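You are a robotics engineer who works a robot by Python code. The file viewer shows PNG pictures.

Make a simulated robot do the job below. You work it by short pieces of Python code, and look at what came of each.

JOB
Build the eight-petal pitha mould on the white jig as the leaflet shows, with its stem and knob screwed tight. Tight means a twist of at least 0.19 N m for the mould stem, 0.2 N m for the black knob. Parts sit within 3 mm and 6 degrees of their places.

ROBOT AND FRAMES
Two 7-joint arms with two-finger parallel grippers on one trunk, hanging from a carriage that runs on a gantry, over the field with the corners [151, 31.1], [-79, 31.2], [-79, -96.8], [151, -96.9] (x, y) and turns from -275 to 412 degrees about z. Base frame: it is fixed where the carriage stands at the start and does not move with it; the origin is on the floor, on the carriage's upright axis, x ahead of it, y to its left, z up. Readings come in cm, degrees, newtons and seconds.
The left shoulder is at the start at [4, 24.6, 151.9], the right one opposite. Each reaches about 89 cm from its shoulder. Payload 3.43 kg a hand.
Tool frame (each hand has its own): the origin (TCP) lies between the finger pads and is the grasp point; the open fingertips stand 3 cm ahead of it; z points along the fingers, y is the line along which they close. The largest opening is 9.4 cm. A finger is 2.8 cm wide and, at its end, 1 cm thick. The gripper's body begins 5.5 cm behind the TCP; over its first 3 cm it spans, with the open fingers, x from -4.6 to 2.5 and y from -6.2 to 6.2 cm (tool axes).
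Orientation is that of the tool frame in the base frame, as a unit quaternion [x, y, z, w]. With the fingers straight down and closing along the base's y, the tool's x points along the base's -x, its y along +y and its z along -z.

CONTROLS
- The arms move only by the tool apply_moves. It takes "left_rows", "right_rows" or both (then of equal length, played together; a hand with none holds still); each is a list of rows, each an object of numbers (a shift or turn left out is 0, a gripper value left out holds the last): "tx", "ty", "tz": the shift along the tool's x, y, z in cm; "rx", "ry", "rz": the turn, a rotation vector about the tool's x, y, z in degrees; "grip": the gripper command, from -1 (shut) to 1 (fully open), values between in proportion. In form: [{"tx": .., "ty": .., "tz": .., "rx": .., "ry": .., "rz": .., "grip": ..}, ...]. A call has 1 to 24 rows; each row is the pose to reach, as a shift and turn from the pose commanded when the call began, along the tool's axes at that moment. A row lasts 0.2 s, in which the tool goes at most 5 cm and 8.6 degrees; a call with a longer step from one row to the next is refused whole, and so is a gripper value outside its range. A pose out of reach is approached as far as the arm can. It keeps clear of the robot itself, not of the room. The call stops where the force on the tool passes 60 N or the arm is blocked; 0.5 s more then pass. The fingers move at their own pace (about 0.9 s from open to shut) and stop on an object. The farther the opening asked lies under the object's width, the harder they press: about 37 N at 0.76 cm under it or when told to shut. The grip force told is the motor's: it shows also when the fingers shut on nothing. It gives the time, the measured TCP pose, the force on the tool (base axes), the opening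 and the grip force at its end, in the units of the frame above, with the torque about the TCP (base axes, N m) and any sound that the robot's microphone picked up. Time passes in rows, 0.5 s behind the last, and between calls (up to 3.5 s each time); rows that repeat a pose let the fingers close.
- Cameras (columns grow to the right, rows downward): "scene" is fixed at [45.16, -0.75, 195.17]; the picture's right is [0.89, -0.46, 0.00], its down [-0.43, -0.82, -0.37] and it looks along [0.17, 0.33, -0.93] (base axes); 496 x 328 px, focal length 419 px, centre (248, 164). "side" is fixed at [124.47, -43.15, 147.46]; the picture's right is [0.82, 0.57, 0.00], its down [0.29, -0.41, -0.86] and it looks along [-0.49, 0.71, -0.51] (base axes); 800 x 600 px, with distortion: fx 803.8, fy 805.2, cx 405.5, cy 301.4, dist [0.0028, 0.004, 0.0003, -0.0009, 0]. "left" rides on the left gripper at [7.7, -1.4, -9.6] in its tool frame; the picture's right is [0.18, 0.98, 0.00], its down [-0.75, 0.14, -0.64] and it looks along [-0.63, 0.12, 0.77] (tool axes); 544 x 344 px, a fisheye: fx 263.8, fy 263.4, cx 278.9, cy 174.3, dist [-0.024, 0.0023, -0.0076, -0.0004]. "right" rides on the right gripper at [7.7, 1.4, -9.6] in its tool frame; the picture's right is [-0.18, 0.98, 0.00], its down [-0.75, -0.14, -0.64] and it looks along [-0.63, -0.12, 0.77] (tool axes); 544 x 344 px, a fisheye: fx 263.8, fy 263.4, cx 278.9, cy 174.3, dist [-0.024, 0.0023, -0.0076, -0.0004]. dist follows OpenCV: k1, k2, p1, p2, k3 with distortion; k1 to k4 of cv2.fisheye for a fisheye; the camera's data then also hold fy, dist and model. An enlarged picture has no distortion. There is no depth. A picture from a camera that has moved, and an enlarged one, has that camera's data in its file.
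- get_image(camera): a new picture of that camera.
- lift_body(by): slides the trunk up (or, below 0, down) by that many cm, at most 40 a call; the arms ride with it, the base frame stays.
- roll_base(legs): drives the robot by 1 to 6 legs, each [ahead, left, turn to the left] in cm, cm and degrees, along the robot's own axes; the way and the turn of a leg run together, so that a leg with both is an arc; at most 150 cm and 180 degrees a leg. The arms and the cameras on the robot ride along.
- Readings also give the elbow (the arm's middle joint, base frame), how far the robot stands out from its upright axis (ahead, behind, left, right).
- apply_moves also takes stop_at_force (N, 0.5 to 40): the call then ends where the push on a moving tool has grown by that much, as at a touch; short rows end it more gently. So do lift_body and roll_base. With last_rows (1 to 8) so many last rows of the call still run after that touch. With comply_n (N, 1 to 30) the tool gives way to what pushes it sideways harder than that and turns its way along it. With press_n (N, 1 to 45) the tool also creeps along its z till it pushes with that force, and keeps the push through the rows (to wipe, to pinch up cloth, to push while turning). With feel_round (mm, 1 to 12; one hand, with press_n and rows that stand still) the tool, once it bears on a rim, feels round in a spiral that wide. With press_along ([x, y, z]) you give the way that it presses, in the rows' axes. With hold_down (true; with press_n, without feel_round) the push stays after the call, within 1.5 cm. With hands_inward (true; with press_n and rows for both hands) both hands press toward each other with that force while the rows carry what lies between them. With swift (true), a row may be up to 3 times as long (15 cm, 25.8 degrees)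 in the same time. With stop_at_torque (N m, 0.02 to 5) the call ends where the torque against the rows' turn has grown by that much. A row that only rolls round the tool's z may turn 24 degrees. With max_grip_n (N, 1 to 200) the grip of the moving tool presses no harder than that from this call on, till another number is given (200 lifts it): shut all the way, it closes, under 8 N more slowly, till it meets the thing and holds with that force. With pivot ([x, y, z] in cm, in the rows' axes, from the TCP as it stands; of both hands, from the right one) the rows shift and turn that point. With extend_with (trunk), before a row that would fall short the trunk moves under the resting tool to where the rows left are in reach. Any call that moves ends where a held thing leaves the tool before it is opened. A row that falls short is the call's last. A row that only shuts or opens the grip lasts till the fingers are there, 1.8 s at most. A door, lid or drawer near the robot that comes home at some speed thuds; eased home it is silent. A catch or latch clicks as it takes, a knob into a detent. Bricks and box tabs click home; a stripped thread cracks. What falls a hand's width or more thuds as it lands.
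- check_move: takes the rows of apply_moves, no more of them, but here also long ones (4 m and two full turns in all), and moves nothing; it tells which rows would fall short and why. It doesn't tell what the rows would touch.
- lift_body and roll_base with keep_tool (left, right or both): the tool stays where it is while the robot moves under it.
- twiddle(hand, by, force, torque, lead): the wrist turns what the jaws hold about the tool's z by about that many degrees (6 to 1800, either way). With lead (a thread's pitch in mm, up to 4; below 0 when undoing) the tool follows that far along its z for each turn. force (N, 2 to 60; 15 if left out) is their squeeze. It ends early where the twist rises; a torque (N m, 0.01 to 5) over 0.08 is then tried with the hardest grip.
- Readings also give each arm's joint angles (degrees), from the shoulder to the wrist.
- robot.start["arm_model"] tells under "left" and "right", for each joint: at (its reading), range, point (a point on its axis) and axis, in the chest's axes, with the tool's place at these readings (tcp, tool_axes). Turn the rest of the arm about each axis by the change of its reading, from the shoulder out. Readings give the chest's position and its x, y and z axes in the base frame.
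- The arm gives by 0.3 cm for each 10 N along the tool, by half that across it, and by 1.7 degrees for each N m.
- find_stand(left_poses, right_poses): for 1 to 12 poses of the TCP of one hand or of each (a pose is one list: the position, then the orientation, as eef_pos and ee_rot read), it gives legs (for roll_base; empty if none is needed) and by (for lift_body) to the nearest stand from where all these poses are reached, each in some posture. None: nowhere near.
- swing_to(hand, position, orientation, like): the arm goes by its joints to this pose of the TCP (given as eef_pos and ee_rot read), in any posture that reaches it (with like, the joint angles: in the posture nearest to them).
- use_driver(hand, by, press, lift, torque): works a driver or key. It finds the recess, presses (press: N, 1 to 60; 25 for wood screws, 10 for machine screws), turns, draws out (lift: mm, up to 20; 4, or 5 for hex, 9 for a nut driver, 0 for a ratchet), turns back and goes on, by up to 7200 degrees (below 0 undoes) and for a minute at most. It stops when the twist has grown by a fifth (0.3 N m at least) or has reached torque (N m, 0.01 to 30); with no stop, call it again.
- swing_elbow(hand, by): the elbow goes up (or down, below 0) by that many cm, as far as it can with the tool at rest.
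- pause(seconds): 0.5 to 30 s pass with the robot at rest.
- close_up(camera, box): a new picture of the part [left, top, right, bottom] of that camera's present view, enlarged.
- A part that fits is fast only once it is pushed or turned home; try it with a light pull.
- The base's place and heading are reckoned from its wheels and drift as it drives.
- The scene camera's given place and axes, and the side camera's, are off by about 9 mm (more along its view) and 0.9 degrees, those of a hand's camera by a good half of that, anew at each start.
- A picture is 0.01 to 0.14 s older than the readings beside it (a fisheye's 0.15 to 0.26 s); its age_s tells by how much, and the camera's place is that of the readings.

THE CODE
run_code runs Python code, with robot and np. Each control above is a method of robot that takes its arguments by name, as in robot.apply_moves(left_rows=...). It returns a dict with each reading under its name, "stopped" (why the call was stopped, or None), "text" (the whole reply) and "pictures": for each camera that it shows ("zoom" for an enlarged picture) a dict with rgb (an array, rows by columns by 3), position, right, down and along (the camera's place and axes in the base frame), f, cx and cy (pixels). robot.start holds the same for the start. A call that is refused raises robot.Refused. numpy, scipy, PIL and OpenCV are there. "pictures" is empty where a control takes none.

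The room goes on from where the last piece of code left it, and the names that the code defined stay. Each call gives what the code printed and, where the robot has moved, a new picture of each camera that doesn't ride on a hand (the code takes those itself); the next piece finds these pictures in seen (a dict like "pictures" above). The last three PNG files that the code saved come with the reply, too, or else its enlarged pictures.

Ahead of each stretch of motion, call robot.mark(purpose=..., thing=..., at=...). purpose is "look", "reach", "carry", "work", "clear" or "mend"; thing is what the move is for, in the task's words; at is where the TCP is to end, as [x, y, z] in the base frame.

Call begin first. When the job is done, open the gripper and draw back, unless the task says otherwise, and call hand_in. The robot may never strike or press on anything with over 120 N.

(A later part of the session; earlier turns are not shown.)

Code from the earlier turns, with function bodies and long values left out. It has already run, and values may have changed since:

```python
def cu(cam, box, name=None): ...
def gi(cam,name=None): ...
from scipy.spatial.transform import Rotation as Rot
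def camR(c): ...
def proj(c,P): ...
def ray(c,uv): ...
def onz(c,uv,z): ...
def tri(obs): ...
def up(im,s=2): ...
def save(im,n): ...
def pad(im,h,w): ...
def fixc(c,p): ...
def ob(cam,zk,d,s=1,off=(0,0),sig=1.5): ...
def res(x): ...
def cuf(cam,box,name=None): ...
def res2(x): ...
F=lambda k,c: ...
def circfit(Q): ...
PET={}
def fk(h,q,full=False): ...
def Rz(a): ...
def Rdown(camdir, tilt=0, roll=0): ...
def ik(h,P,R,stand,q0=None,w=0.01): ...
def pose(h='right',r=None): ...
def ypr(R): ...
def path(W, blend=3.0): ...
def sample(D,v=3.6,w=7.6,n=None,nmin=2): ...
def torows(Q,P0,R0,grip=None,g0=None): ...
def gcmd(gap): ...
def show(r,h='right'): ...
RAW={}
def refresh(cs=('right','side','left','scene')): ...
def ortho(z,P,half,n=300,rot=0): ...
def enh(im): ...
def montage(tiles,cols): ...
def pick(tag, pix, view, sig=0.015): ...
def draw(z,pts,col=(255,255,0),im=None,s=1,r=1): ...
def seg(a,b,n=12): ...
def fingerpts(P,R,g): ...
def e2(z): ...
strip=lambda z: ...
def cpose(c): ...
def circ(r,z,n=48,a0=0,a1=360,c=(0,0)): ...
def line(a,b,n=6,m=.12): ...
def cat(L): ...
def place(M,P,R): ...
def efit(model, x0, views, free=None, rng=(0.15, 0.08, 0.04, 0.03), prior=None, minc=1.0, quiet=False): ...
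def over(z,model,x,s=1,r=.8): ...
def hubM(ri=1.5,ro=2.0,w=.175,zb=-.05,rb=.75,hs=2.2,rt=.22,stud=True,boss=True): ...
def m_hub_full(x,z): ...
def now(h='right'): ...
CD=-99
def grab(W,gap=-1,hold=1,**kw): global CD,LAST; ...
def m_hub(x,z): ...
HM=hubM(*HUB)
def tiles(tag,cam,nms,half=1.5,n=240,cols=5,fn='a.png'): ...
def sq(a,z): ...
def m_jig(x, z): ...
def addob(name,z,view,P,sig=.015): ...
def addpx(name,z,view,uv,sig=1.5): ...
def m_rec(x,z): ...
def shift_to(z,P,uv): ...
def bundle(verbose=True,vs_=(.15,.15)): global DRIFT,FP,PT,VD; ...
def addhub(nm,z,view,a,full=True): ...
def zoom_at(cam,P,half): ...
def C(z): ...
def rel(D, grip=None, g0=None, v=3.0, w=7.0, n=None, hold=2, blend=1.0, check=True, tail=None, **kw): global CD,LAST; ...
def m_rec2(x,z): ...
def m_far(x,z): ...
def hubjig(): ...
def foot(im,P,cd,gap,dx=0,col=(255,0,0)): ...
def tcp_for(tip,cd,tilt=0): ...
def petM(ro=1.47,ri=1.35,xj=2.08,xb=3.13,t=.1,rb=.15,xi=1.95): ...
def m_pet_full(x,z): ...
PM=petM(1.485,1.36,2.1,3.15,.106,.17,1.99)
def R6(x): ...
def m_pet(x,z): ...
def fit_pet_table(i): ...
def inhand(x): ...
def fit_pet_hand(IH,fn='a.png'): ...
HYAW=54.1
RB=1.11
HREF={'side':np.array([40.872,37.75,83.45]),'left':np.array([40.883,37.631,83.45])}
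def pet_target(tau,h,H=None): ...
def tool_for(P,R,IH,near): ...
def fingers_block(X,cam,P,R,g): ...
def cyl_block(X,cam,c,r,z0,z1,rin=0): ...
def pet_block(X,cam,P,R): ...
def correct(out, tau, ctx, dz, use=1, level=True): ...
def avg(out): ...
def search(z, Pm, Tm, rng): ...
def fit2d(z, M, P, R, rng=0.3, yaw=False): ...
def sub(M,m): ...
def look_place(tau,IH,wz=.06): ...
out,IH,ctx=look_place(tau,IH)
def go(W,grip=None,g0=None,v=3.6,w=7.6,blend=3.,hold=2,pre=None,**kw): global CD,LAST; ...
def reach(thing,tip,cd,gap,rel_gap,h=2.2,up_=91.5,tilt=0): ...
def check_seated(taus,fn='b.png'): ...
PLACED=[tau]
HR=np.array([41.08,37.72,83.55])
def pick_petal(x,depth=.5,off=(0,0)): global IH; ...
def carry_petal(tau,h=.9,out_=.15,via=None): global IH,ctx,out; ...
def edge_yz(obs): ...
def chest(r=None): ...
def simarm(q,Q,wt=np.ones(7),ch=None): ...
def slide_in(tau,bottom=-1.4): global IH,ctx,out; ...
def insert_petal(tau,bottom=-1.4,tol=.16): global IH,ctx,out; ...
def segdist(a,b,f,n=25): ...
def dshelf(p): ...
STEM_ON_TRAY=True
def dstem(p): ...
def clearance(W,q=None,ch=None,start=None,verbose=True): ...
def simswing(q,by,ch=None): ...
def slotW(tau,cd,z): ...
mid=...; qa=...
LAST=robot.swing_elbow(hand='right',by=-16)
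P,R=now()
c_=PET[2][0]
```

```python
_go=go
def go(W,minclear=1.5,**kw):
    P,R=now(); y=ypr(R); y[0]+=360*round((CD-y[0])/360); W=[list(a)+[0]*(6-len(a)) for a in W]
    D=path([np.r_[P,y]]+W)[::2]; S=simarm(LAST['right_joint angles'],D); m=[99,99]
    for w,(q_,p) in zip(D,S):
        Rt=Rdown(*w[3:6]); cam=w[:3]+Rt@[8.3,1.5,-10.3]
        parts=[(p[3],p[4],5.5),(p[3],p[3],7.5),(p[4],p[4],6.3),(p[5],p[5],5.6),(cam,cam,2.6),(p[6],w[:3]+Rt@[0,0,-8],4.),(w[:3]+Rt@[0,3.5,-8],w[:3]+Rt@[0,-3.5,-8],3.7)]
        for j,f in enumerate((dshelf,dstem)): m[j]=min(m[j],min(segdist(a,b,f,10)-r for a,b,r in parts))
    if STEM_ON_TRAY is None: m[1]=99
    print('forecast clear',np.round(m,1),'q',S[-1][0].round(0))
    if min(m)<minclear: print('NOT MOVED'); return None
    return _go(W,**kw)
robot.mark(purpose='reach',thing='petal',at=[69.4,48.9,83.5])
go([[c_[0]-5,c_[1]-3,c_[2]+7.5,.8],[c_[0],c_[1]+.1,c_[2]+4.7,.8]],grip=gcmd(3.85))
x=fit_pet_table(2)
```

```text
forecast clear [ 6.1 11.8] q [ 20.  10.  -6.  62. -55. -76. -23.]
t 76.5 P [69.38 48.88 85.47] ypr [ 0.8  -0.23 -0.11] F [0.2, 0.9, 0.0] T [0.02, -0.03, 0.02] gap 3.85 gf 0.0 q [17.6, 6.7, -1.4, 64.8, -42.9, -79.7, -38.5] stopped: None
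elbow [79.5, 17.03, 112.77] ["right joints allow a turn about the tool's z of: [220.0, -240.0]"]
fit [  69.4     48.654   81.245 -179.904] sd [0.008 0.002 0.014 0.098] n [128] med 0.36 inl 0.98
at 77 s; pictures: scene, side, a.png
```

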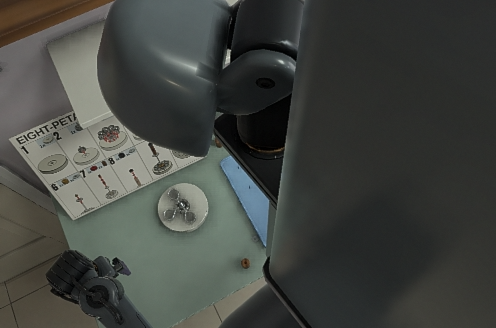

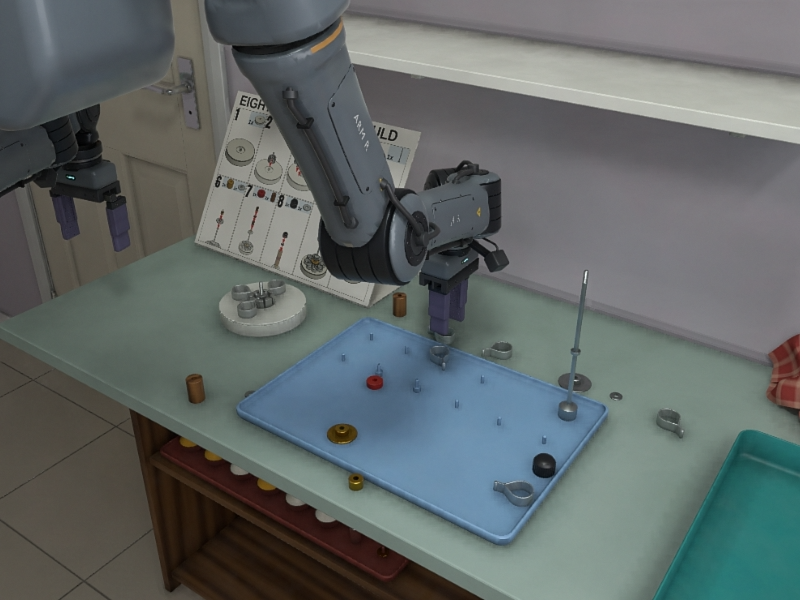

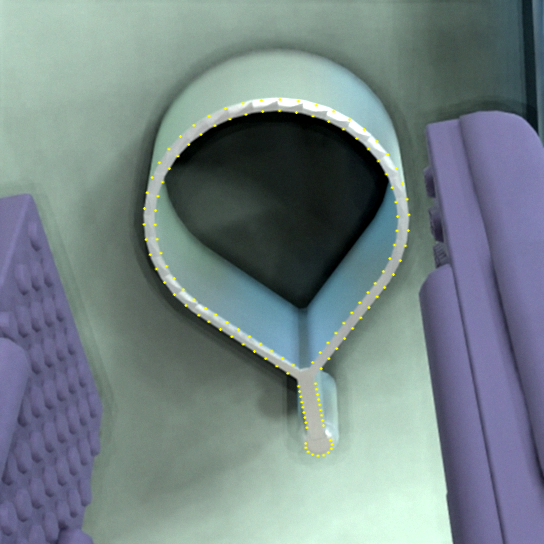

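```python
def carry_petal(tau,h=.9,out_=.15,via=None,lift=88.5,top=91.5):
    global IH,out,ctx
    P,R=now(); y=ypr(R); y[0]+=360*round((CD-y[0])/360)
    Pt,Rt=pet_target(tau,h); W=tool_for(Pt-Rz(tau)@[out_,0,0],Rt,IH,CD); W[4:]=0; print('to',W)
    robot.mark(purpose='carry',thing='petal',at=[float(a) for a in W[:3]-(0,0,h+1.3)])
    u=(W-np.r_[P,y])[:2]; u/=np.linalg.norm(u)
    r=go([[P[0],P[1],lift,*y]]+(via or [])+[[W[0]-u[0],W[1]-u[1],top,W[3]],W],blend=2.5)
    if r is not None: out,IH,ctx=look_place(tau,IH)
y=pick_petal(x,.55,(0,.1))
if 2.7<LAST['right_finger_gap']<3.05:
    tau=HYAW+135; carry_petal(tau,top=91)
```

```text
t 78.5 P [69.47 48.84 83.77] ypr [ 0.8  -0.23 -0.11] F [0.7, -0.5, -0.7] T [-0.01, 0.01, 0.02] gap 2.93 gf 17.1 q [17.9, 7.8, -4.2, 61.9, -40.6, -76.3, -38.7] stopped: None
["right joints allow a turn about the tool's z of: [210.0, -240.0]"]
fit [  69.437   48.809   81.279 -179.412] sd [0.012 0.005 0.018 0.115] n [113] med 0.41 inl 0.96
in hand [-0.021 -0.004  2.503] score 2.31
to [45.46  38.423 88.353  9.313  0.     0.   ]
forecast clear [ 6.  12.2] q [ 17.  -7. -28.  69. -37. -86. -23.]
t 81.3 P [45.44 38.23 88.4 ] ypr [ 9.17 -0.2   0.36] F [-0.4, -0.5, -0.9] T [-0.01, 0.03, 0.03] gap 2.93 gf 18.8 q [17.0, -6.3, -28.3, 69.0, -36.8, -85.7, -22.9] stopped: None
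elbow [70.83, 14.53, 112.43] ["right joints allow a turn about the tool's z of: [100.0, -260.0]"]
fit [41.065 37.597 83.55  54.545] sd [0.023 0.003 0.024 0.188] n [96] med 0.37 inl 0.88
  side hub shift [ 0.011  0.01  -0.001] petal vs hand camera [-0.009  0.026  0.047] n 38 score 2.32
  left hub shift [ 0.028 -0.018  0.011] petal vs hand camera [ 0.023 -0.025  0.003] n 98 score 2.17
hand bead err (inward,lateral,height) [-0.156 -0.061  0.758] yaw err -0.54 pitch/roll [ 0.13 -0.37]
all bead err (inward,lateral,height) [-0.168 -0.053  0.787] yaw err -0.54 pitch/roll [ 0.13 -0.37]
hub seen [41.065 37.597 83.55  54.545] IH [-0.028 -0.004  2.498] turned in hand -0.05
at 81 s; pictures: scene, side, c.png, a.png
```

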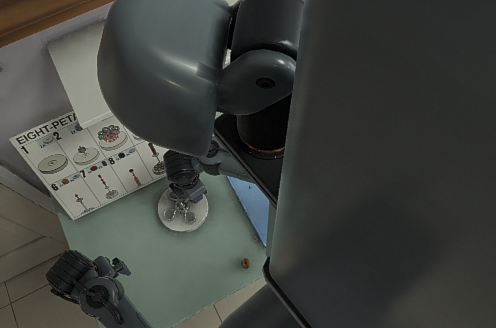

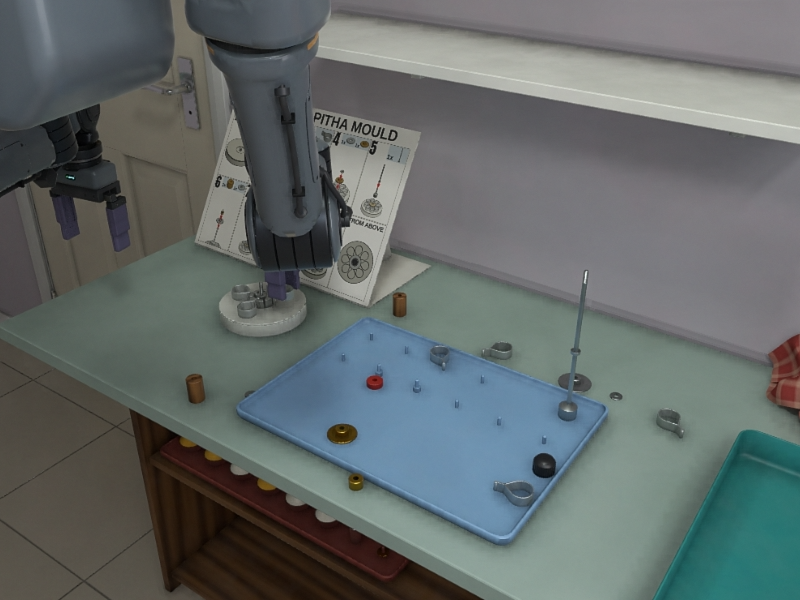

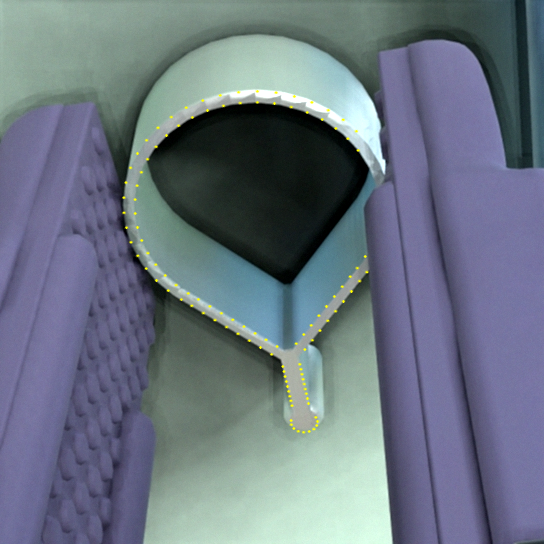

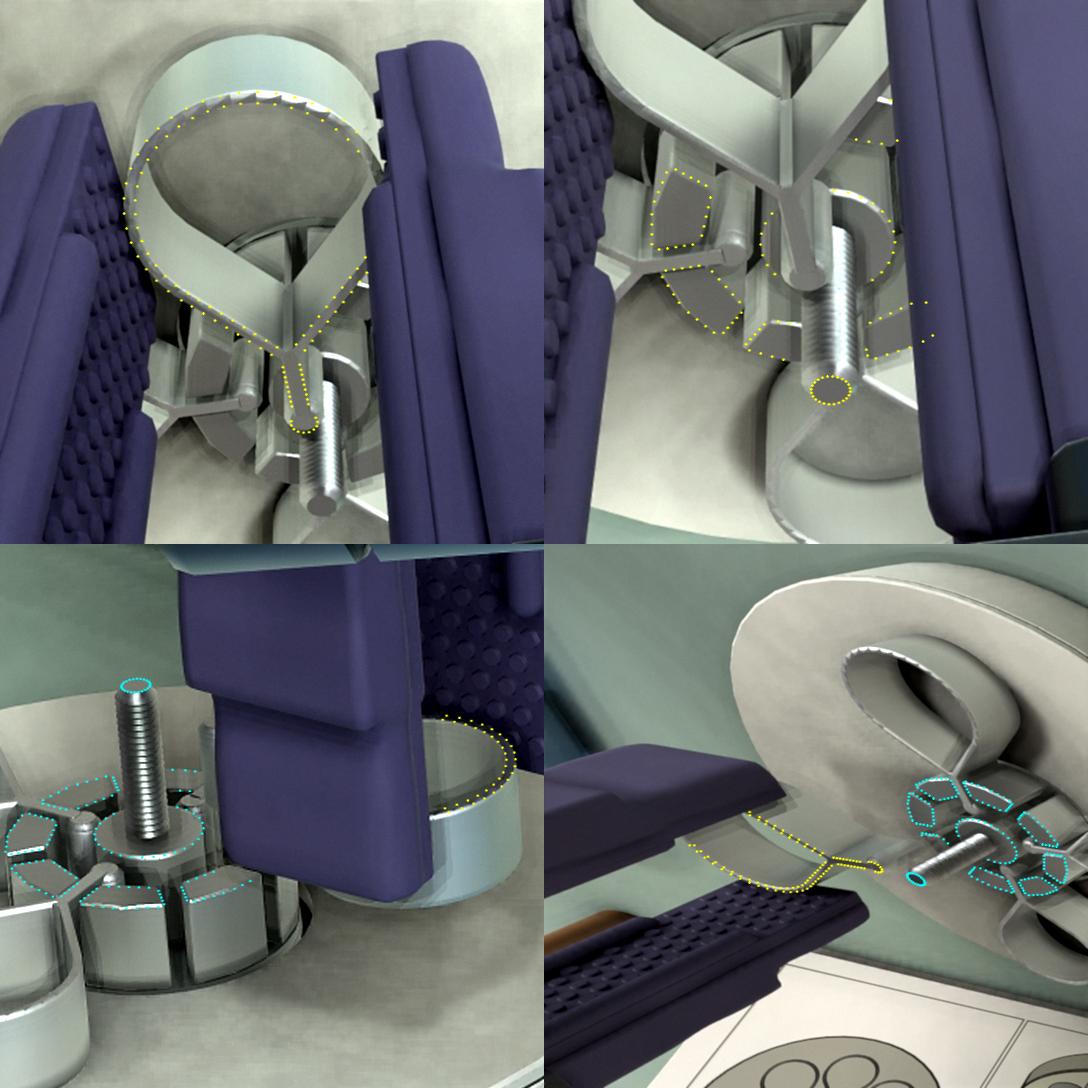

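```python
def look_place(tau,IH,wz=.06):
    refresh(('right','side','left')); Pc,Rc=cpose(RAW['right']); g=LAST['right_finger_gap']
    P=Pc+Rc@IH[0]; Rp=Rc@IH[1]; pz=zoom_at('right',P+Rp@[.9,0,0],3.1)
    def vmask(z,M,P_,R_,H,off,pet=None):
        X=place(M,P_,R_)[0]; cm=C(z)['position']
        b=fingers_block(X,cm,Pc+off,Rc,g)|cyl_block(X,cm,H,.36,H[2],H[2]+2.35)
        if pet is not None: b|=pet_block(X,cm,pet,Rp)
        return ~b
    hz=zoom_at('right',HR+(0,0,.6),3.0); Hm=sub(HM,vmask(hz,HM,HR,Rz(HYAW),HR,0,P)); mh=lambda x,z: place(Hm,x[:3],Rz(x[3]))
    H0=fit2d(hz,Hm,HR,Rz(HYAW),.5)[0]; Hm=sub(HM,vmask(hz,HM,H0,Rz(HYAW),H0,0,P))
    xh=efit(mh,[*H0,HYAW],[hz],rng=(.08,.06,.04,.03),prior=lambda y:np.array([(y[3]-HYAW)/.15]))
    Pm=sub(PM,vmask(pz,PM,P,Rp,xh[:3],0)); P,dr,dyaw,sc=fit2d(pz,Pm,P,Rp,.15,True); Rp=Rz(dyaw)@Rp
    d0=P-xh[:3]; ims=[draw(e2(pz),place(Pm,P,Rp)[0],r=.8),over(hz,mh,xh)]; rays=[(d0,dr,.015)]
    for cn in('side','left'):
        z=zoom_at(cn,HREF[cn]+d0*[1,1,0]*.5+[0,0,1.],4.2); Hs=sub(HM,vmask(z,HM,HREF[cn],Rz(HYAW),HREF[cn],HREF[cn]-xh[:3],HREF[cn]+d0)); Hc=HREF[cn]
        if len(Hs[0])>50:
            a_=fit2d(z,Hs,HREF[cn],Rz(HYAW),.1)
            if a_[3]>1.2: Hc=a_[0]
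        Ps=sub(PM,vmask(z,PM,Hc+d0,Rp,Hc,Hc-xh[:3])); im=draw(e2(z),place(Hs,Hc,Rz(HYAW))[0],(0,255,255),r=.7)
        if len(Ps[0])>25:
            Pq,dd,_,sc=fit2d(z,Ps,Hc+d0,Rp,.2); im=draw(z,place(Ps,Pq,Rp)[0],im=im,r=.7)
            if sc>1.3 and np.linalg.norm(Pq-Hc-d0)<.2: rays.append((Pq-Hc,dd,.03))
            print(' ',cn,'hub shift',Hc-HREF[cn],'petal vs hand camera',Pq-Hc-d0,'n',len(Ps[0]),'score',round(sc,2))
        ims.append(im[29:573,128:672] if cn=='side' else im)
    A=np.outer(dr,dr)/wz**2; b=A@d0
    for p,d,s_ in rays: M=(np.eye(3)-np.outer(d,d))/s_**2; A=A+M; b=b+M@p
    d1=np.linalg.solve(A,b); out=[]; e_=Rot.from_matrix(Rp).as_euler('ZXY',degrees=True)
    for nm,d in(('hand',d0),('all',d1)):
        bb=d+Rp@[3.15,0,-1.4]; e=np.r_[(Rz(tau).T@bb)[:2]+[RB,0],bb[2]]; ye=(e_[0]-tau+180)%360-180
        print(nm,'bead err (inward,lateral,height)',e,'yaw err',round(ye,2),'pitch/roll',e_[[2,1]].round(2)); out.append((e,ye,np.r_[d,e_[0],e_[2],e_[1]]))
    xp=np.r_[P,e_[0],e_[2],e_[1]]
    print('hub seen',xh,'IH',inhand(xp)[0],'turned in hand',round(dyaw,2))
    save(np.vstack([np.hstack(ims[:2]),np.hstack(ims[2:])]),'a.png')
    return out,IH,(Pc,Rc,xp)
out,IH,ctx=look_place(tau,IH); insert_petal(tau)
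```

```text
fit [41.065 37.596 83.55  54.362] sd [0.024 0.003 0.025 0.235] n [95] med 0.43 inl 0.88
  side hub shift [ 0.011  0.011 -0.001] petal vs hand camera [-0.009  0.027  0.047] n 38 score 2.34
  left hub shift [ 0.028 -0.018  0.01 ] petal vs hand camera [ 0.012 -0.008  0.007] n 98 score 2.18
hand bead err (inward,lateral,height) [-0.155 -0.039  0.758] yaw err -0.13 pitch/roll [ 0.13 -0.37]
all bead err (inward,lateral,height) [-0.166 -0.037  0.782] yaw err -0.13 pitch/roll [ 0.13 -0.37]
hub seen [41.065 37.596 83.55  54.362] IH [-0.028 -0.004  2.498] turned in hand -0.09
t 82.2 P [45.26 38.39 87.92] ypr [9.29 0.02 0.23] F [-0.7, 0.4, -0.9] T [0.0, -0.01, 0.02] gap 2.93 gf 18.6 q [17.6, -6.2, -29.1, 67.7, -36.2, -84.6, -22.9] stopped: None
["right joints allow a turn about the tool's z of: [90.0, -260.0]"]
fit [41.078 37.671 83.553 54.125] sd [0.025 0.002 0.026 0.132] n [100] med 0.38 inl 0.84
  side hub shift [ 0.011  0.006 -0.007] petal vs hand camera [-0.047 -0.04   0.007] n 38 score 2.38
  left hub shift [ 0.008 -0.012 -0.003] petal vs hand camera [-0.047  0.016 -0.041] n 98 score 2.33
hand bead err (inward,lateral,height) [-0.097 -0.117  0.378] yaw err 0.46 pitch/roll [ 0.16 -0.39]
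all bead err (inward,lateral,height) [-0.061 -0.124  0.345] yaw err 0.46 pitch/roll [ 0.16 -0.39]
hub seen [41.078 37.671 83.553 54.125] IH [-0.025 -0.006  2.5  ] turned in hand 0.48
t 84.7 P [45.21 38.23 86.2 ] ypr [9.29 0.02 0.23] F [-1.1, 0.2, 0.1] T [0.03, 0.01, 0.01] gap 2.93 gf 18.6 q [18.4, -5.4, -31.3, 64.7, -34.7, -81.3, -22.7] stopped: stopped in row 10 (right hand): the force on the tool changed by as much as was asked; the commanded pose now lies on the row's line, as far along as the tool got
["right joints allow a turn about the tool's z of: [80.0, -260.0]", "stopped in row 10 (right hand): the force on the tool changed by as much as was asked; the commanded pose now lies on the row's line, as far along as the tool got"]
fit [40.909 37.683 83.395 53.282] sd [0.025 0.004 0.025 0.15 ] n [119] med 0.82 inl 0.84
  side hub shift [ 0.007  0.006 -0.001] petal vs hand camera [-0.07  -0.095 -0.036] n 38 score 2.68
  left hub shift [ 0.023 -0.014  0.009] petal vs hand camera [-0.101 -0.005 -0.118] n 98 score 1.59
hand bead err (inward,lateral,height) [-0.16   0.052 -1.202] yaw err -0.2 pitch/roll [ 0.09 -0.45]
all bead err (inward,lateral,height) [-0.076  0.041 -1.303] yaw err -0.2 pitch/roll [ 0.09 -0.45]
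hub seen [40.909 37.683 83.395 53.282] IH [-0.023 -0.002  2.502] turned in hand -0.03
at 85 s; pictures: scene, side, a.png
```

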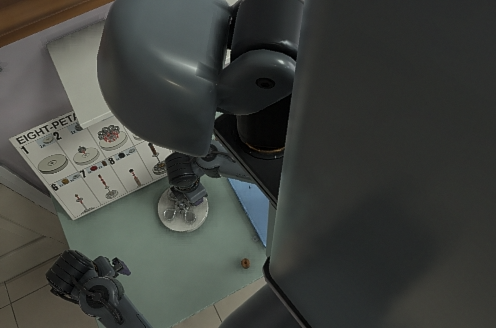

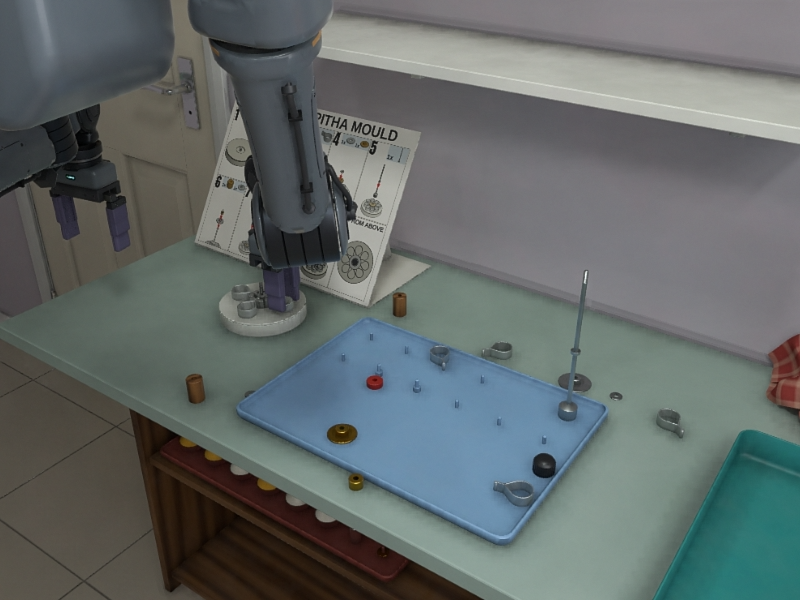

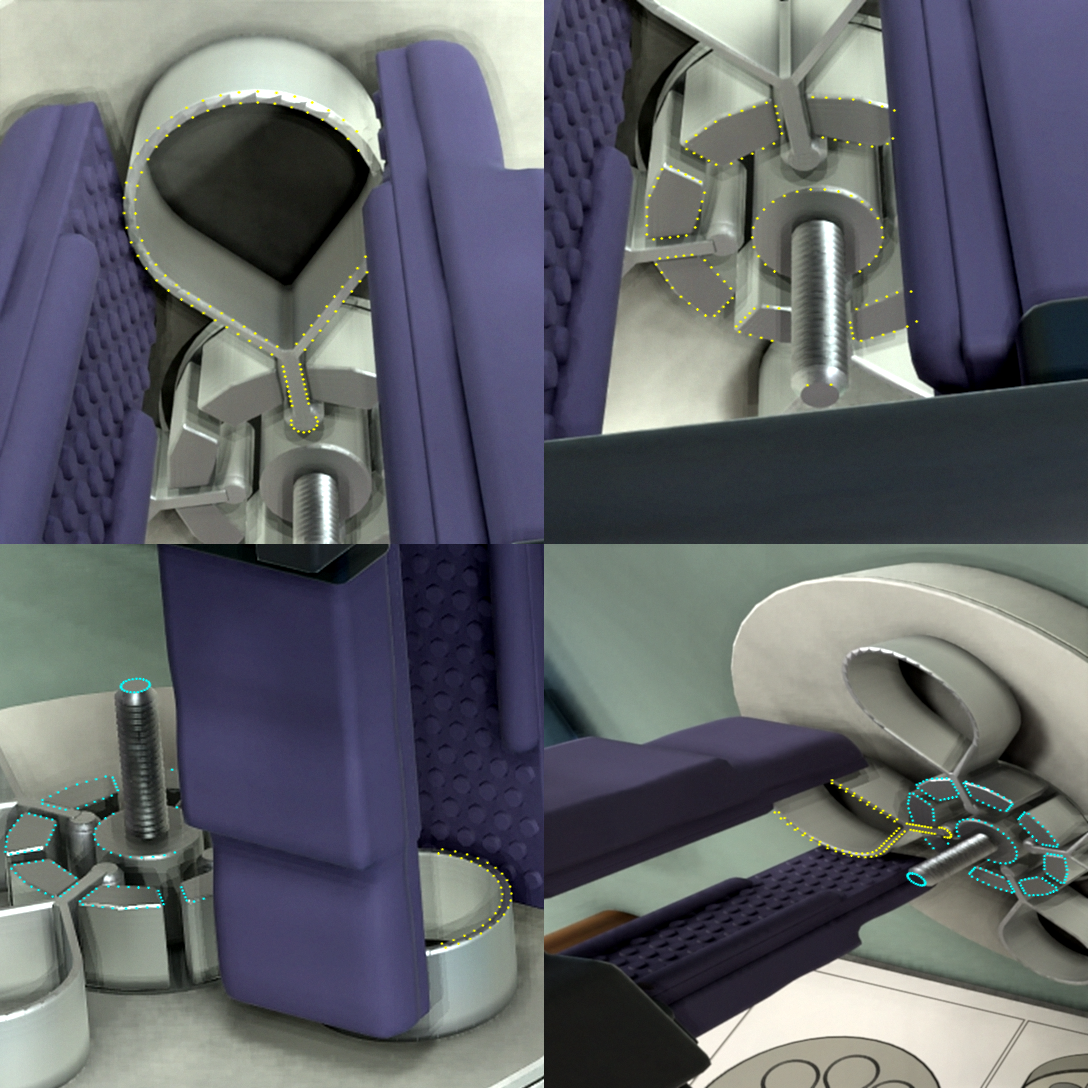

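```python
PLACED.append(tau)
P,R=now(); c_,t=PET[6]
robot.mark(purpose='reach',thing='petal',at=[float(c_[0]),float(c_[1]),83.6])
W=[[P[0],P[1],90.5,CD],[90,28.5,90,-30],[103.5,33,89,t],[c_[0],c_[1]-1,88,t],[c_[0],c_[1],c_[2]+4.8,t]]
clearance(W)
r=go(W,pre=gcmd(3.8),grip=gcmd(4.2),g0=4,blend=6)
if r: x=fit_pet_table(6); check_seated(PLACED)
```

```text
shelf clear by 7.2 j6 at [105.  46.  88.]; stem clear by 5.0 body at [94. 30. 90.]; end q [ 18.  22.  36.  51. -28. -77. -57.] elbow [ 90.  18. 115.]
forecast clear [7.2 5. ] q [ 18.  22.  36.  51. -28. -77. -57.]
t 91.0 P [104.92  47.9   85.98] ypr [-36.36   0.4   -0.11] F [0.2, 0.4, 0.4] T [0.0, -0.02, 0.02] gap 4.23 gf 0.0 q [18.3, 17.4, 38.4, 54.9, -7.1, -80.0, -77.4] stopped: None
elbow [87.38, 17.68, 114.54] ["right joints allow a turn about the tool's z of: [360.0, -240.0]"]
fit [105.133  48.159  81.157 -38.942] sd [0.007 0.007 0.019 0.106] n [121] med 0.4 inl 0.88
at 91 s; pictures: scene, side, a.png, b.png
```

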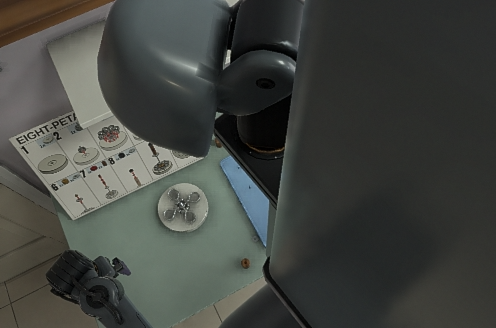

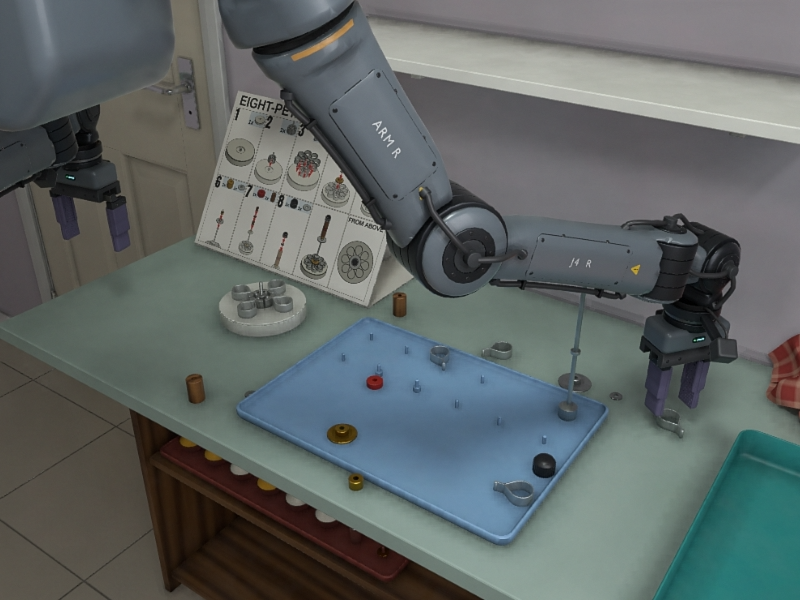

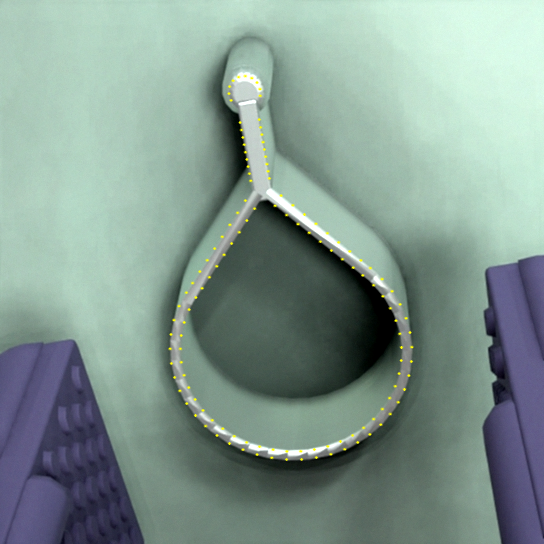

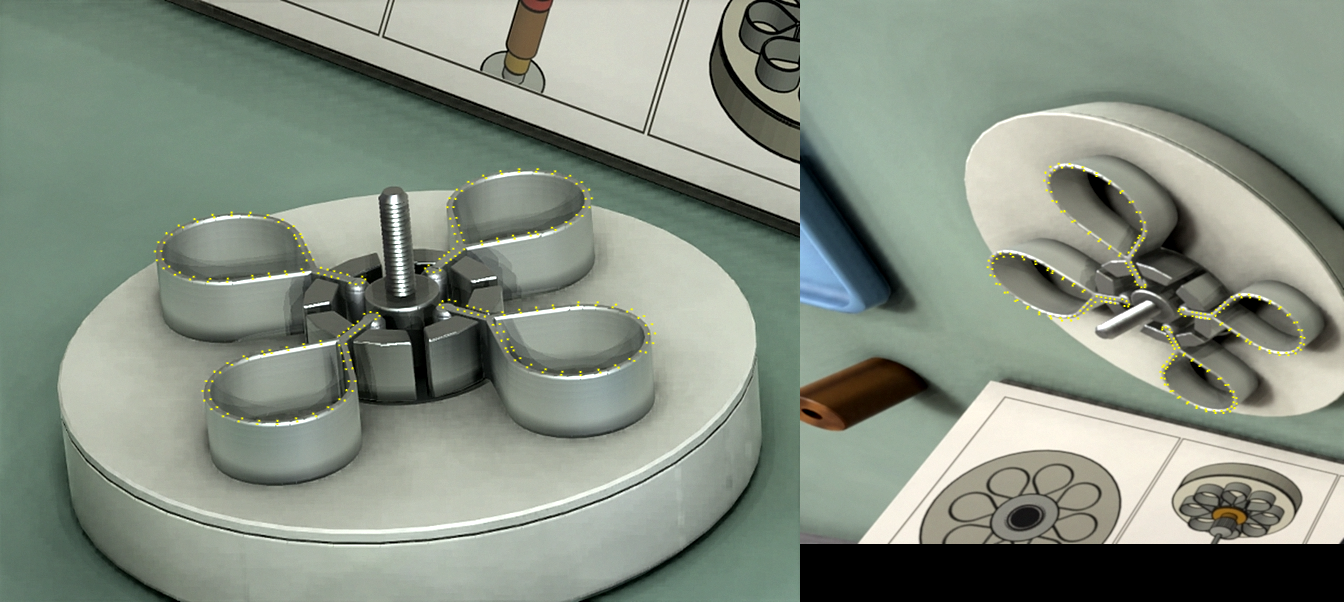

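```python
P,R=now(); q=clearance([[P[0]+.2,P[1]+.2,83.5,CD]])
p=simarm(LAST['right_joint angles'],[np.r_[P[0],P[1],83.6,CD,0,0]])[-1][1]; m=min(segdist(p[3],p[4],dstem)-5.5,dstem(p[4])-6.3); print(m)
if m>1.5:
    y=pick_petal(x,.43)
    if 2.7<LAST['right_finger_gap']<3.05:
        tau=HYAW-90; carry_petal(tau,via=[[103.5,33,89.5,CD],[90,28.5,90.5,CD]],h=1.0)
```

```text
shelf clear by 8.8 j5 at [105.  48.  86.]; stem clear by 2.5 j5 at [105.  48.  84.]; end q [ 20.  19.  38.  47.  -7. -75. -78.] elbow [ 88.  19. 115.]
2.3352509487646715
t 93.4 P [104.95  48.22  84.  ] ypr [-36.36   0.4   -0.11] F [0.3, 0.0, 1.3] T [-0.02, -0.01, -0.01] gap 2.97 gf 17.9 q [20.0, 18.7, 37.1, 48.3, -6.7, -75.5, -77.3] stopped: None
["right joints allow a turn about the tool's z of: [360.0, -240.0]"]
fit [105.101  48.2    81.234 -38.729] sd [0.008 0.011 0.024 0.12 ] n [104] med 0.54 inl 0.91
in hand [0.099 0.01  2.694] score 2.43
to [ 37.423  40.382  88.643 -33.579   0.      0.   ]
forecast clear [6.6 2.4] q [ 25. -18. -33.  52.   3. -82. -12.]
t 101.1 P [37.52 40.42 88.51] ypr [-33.46  -0.04  -0.25] F [0.7, 0.5, -0.7] T [0.02, 0.03, -0.05] gap 2.92 gf 17.6 q [53.1, -17.3, -71.8, 23.8, -63.3, -37.8, 70.0] stopped: None
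elbow [60.65, 26.39, 125.77] ["right joints allow a turn about the tool's z of: [150.0, -290.0]"]
fit [41.14  37.684 83.514 53.56 ] sd [0.003 0.004 0.021 0.074] n [197] med 0.56 inl 0.89
  side hub shift [-0.005 -0.015 -0.013] petal vs hand camera [ 0.051  0.015 -0.051] n 119 score 1.63
  left hub shift [0.014 0.001 0.015] petal vs hand camera [-0.071  0.01  -0.06 ] n 34 score 1.67
hand bead err (inward,lateral,height) [-0.184  0.233  0.829] yaw err -0.18 pitch/roll [ 0.17 -0.01]
all bead err (inward,lateral,height) [-0.224  0.249  0.75 ] yaw err -0.18 pitch/roll [ 0.17 -0.01]
hub seen [41.14  37.684 83.514 53.56 ] IH [0.09  0.004 2.688] turned in hand -0.21
at 101 s; pictures: scene, side, c.png, a.png
```

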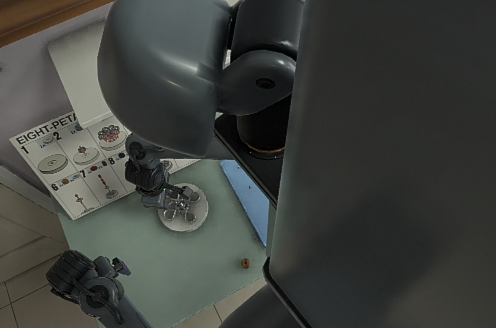

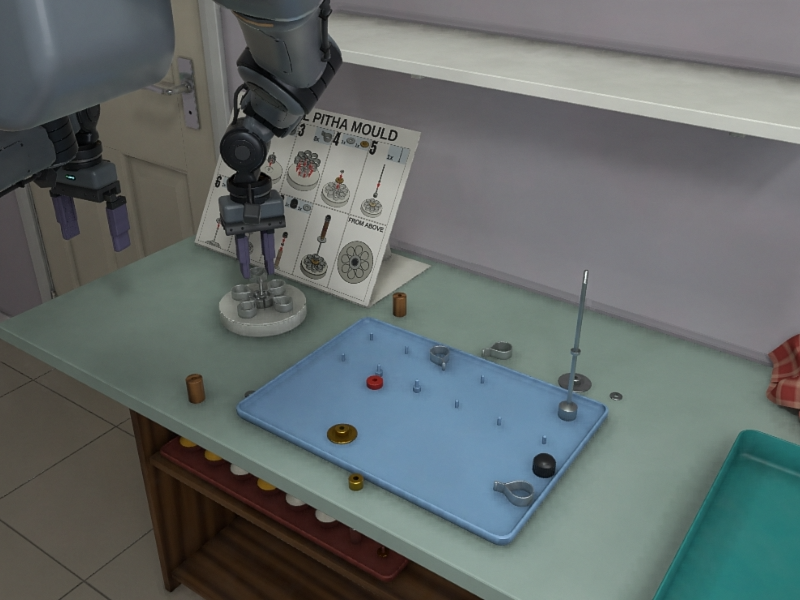

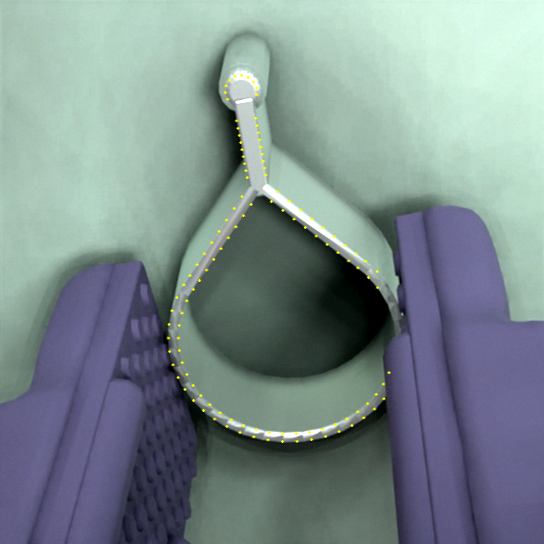

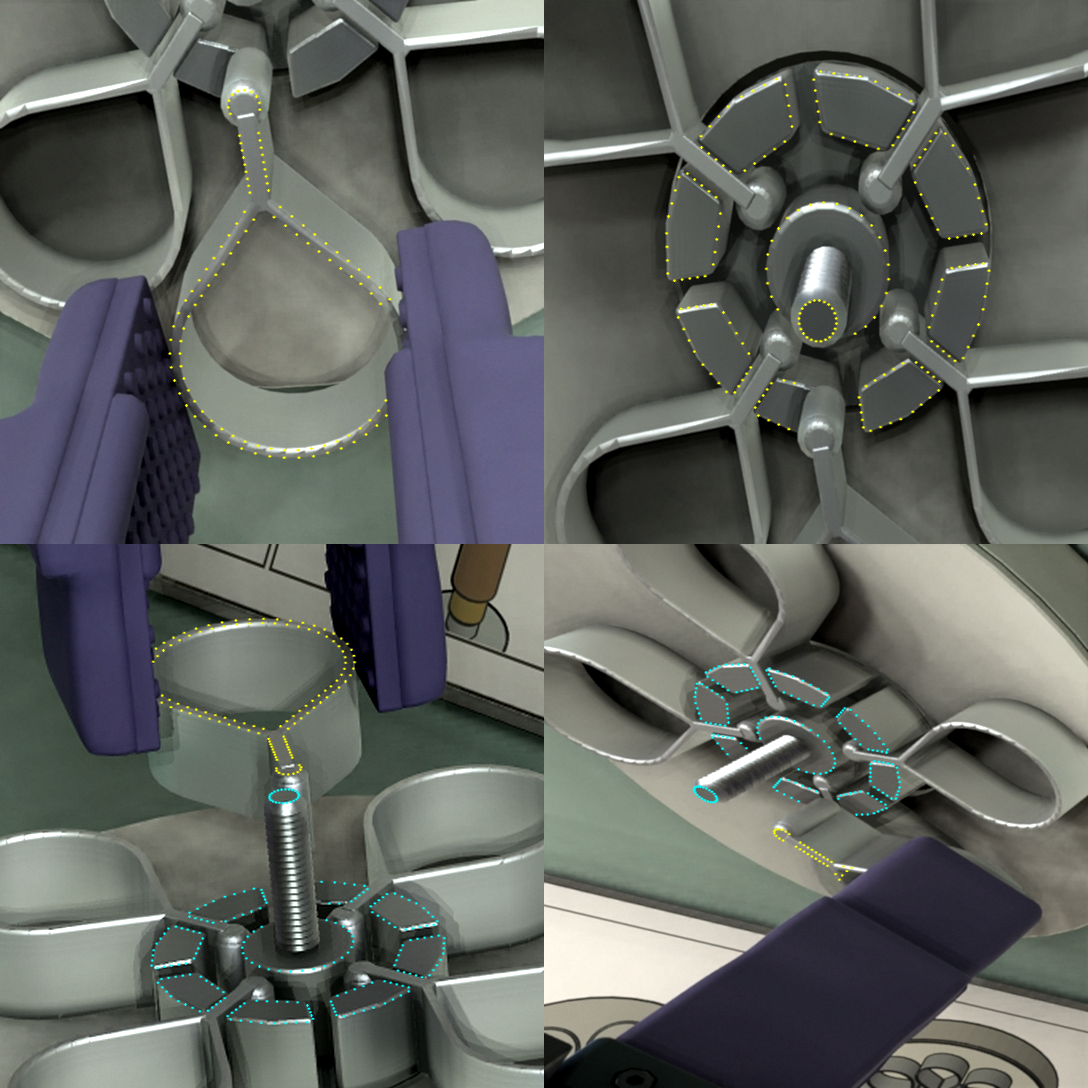

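```python
dep=3-IH[0][2]; print(dep)
insert_petal(tau,bottom=.2+dep-1.4)
```

```text
0.30612408206818786
t 102.0 P [37.49 39.99 88.17] ypr [-33.46  -0.04  -0.25] F [0.9, -0.8, -0.7] T [0.01, 0.01, -0.01] gap 2.92 gf 17.1 q [52.4, -17.0, -72.2, 24.4, -62.9, -38.0, 70.2] stopped: None
["right joints allow a turn about the tool's z of: [140.0, -290.0]"]
fit [41.023 37.697 83.602 53.654] sd [0.002 0.004 0.018 0.083] n [196] med 0.56 inl 0.91
  side hub shift [ 0.    -0.008 -0.01 ] petal vs hand camera [ 0.033  0.    -0.045] n 111 score 1.64
  left hub shift [ 0.009 -0.01   0.   ] petal vs hand camera [-0.011 -0.034 -0.046] n 33 score 1.38
hand bead err (inward,lateral,height) [ 0.061 -0.093  0.363] yaw err -0.14 pitch/roll [ 0.24 -0.02]
all bead err (inward,lateral,height) [ 0.05  -0.088  0.317] yaw err -0.14 pitch/roll [ 0.24 -0.02]
hub seen [41.023 37.697 83.602 53.654] IH [0.096 0.003 2.692] turned in hand -0.19
t 104.2 P [37.41 40.21 87.  ] ypr [-33.46  -0.04  -0.25] F [-0.1, -0.3, -1.2] T [0.0, -0.01, -0.02] gap 2.92 gf 17.1 q [50.1, -18.4, -64.7, 20.3, -57.1, -43.6, 60.4] stopped: None
["right joints allow a turn about the tool's z of: [130.0, -100.0]"]
fit [41.013 37.784 83.384 53.591] sd [0.003 0.004 0.017 0.103] n [204] med 0.82 inl 0.79
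  side hub shift [-0.011 -0.005  0.008] petal vs hand camera [ 0.049 -0.033 -0.111] n 87 score 1.75
  left hub shift [-0.013  0.015  0.001] petal vs hand camera [-0.042 -0.035 -0.073] n 33 score 2.38
hand bead err (inward,lateral,height) [-0.032 -0.056 -0.757] yaw err -0.15 pitch/roll [ 0.21 -0.07]
all bead err (inward,lateral,height) [-0.064 -0.048 -0.857] yaw err -0.15 pitch/roll [ 0.21 -0.07]
hub seen [41.013 37.784 83.384 53.591] IH [0.08  0.017 2.685] turned in hand -0.11
at 104 s; pictures: scene, side, a.png
```

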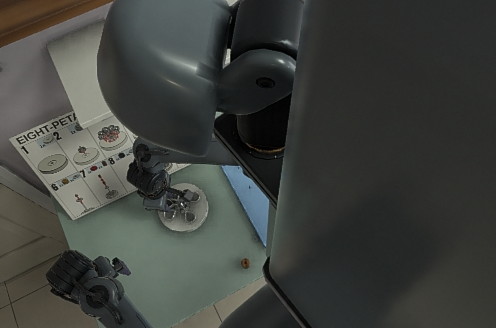

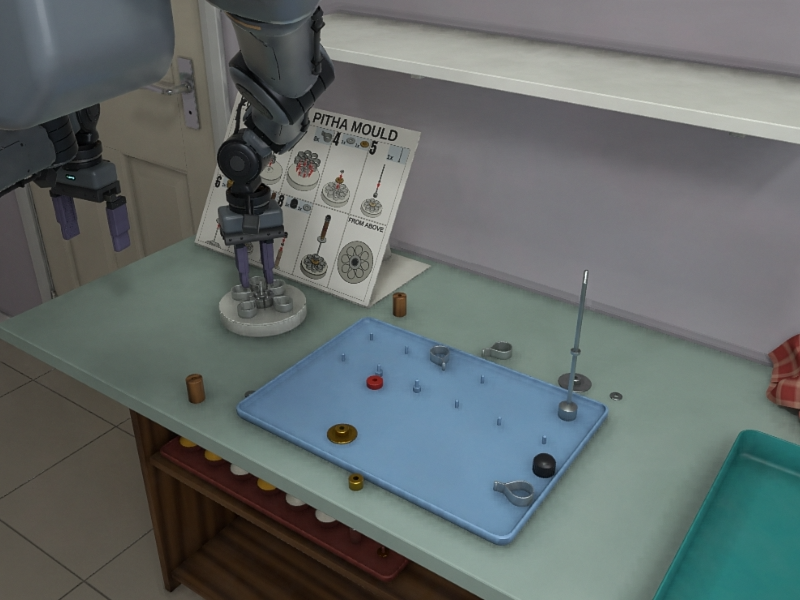

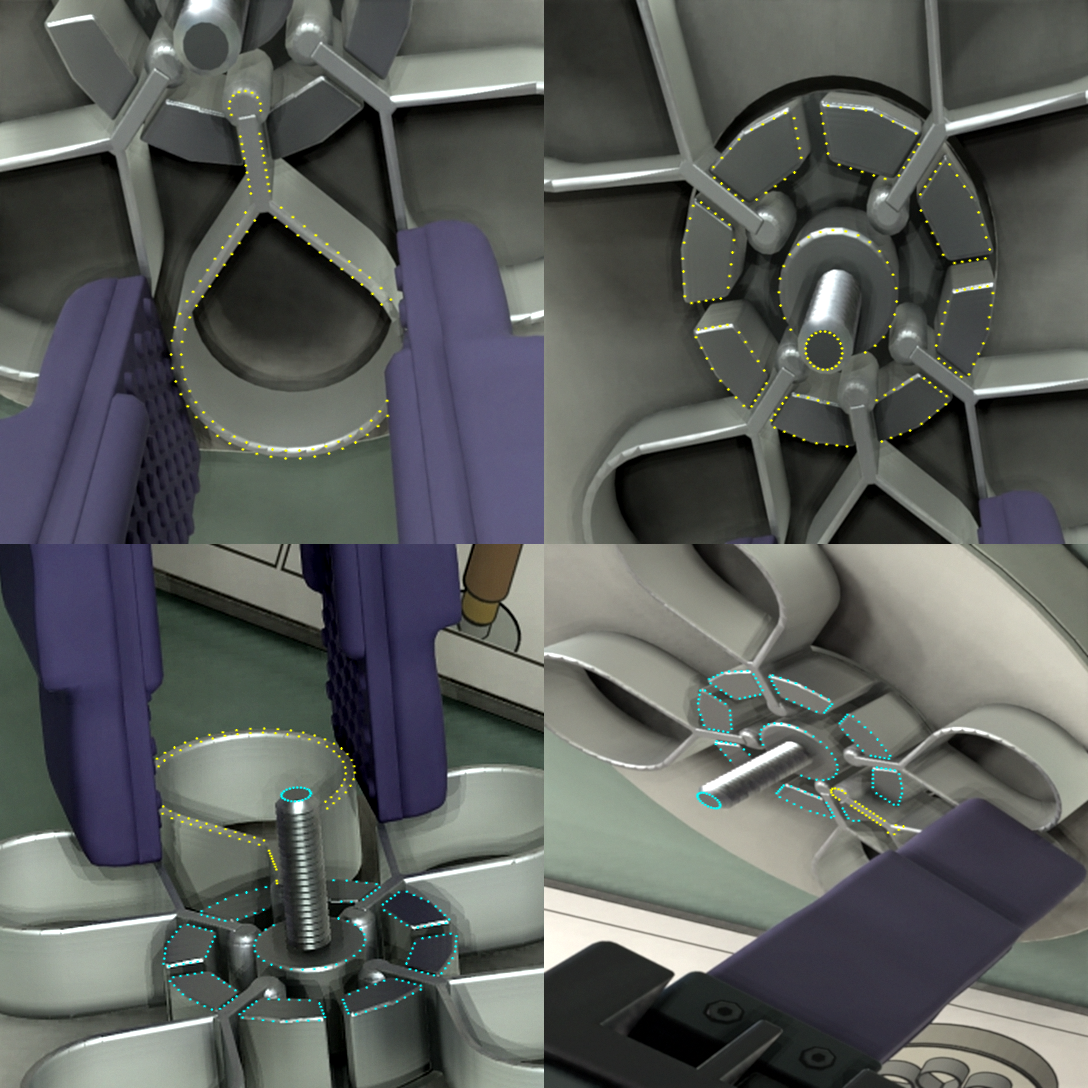

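```python
def release_check(tau,gap=3.7):
    global LAST
    LAST=robot.apply_moves(right_rows=[{'grip':gcmd(gap)}]); show(LAST); print([l for l in LAST['text'].split('\n') if 'sound' in l or 'hear' in l])
    refresh(('right','side','left')); Pc,Rc=cpose(RAW['right']); g=LAST['right_finger_gap']
    hz=zoom_at('right',HR+Rz(tau)@[-2.2,0,0],4.6); X=place(HM,HR,Rz(HYAW))[0]; cm=C(hz)['position']
    Hm=sub(HM,~(fingers_block(X,cm,Pc,Rc,g)|cyl_block(X,cm,HR,.36,HR[2],HR[2]+2.35))); H0=fit2d(hz,Hm,HR,Rz(HYAW),.4)[0]
    xh=efit(lambda x,z:place(Hm,x[:3],Rz(x[3])),[*H0,HYAW],[hz],rng=(.06,.04,.03),quiet=True)
    Pt,Rt=pet_target(tau,-1.3,xh[:3]); im=draw(e2(hz),place(PM,Pt,Rt)[0],r=.7); ims=[im]
    z=zoom_at('side',HREF['side']+Rz(tau)@[-2.5,0,0],4.2); Pt,Rt=pet_target(tau,-1.3,HREF['side']); ims.append(draw(e2(z),place(PM,Pt,Rt)[0][::2],r=.7)[29:573])
    save(np.hstack(ims),'a.png')
robot.mark(purpose='clear',thing='petal',at=[37.5,40.1,90])
release_check(tau)
P,R=now(); c_,t=PET[4]
clearance([[P[0],P[1],90,CD],[c_[0]-3,c_[1],89,t],[*c_[:2],c_[2]+4.8,t],[*c_[:2],c_[2]+2.5,t]])
```

```text
t 105.0 P [37.4  40.21 87.  ] ypr [-33.46  -0.04  -0.25] F [0.6, 0.0, 0.2] T [0.03, -0.01, -0.02] gap 3.69 gf 0.0 q [50.1, -18.4, -64.7, 20.3, -57.1, -43.6, 60.4] stopped: None
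[]
shelf clear by -0.0 j5 at [66. 43. 89.]; stem clear by 10.6 forearm at [72. 43. 84.]; end q [ 32.  34. -54.  72. -67. -40.  72.] elbow [ 92.  23. 120.]
at 105 s; pictures: scene, side, a.png
```

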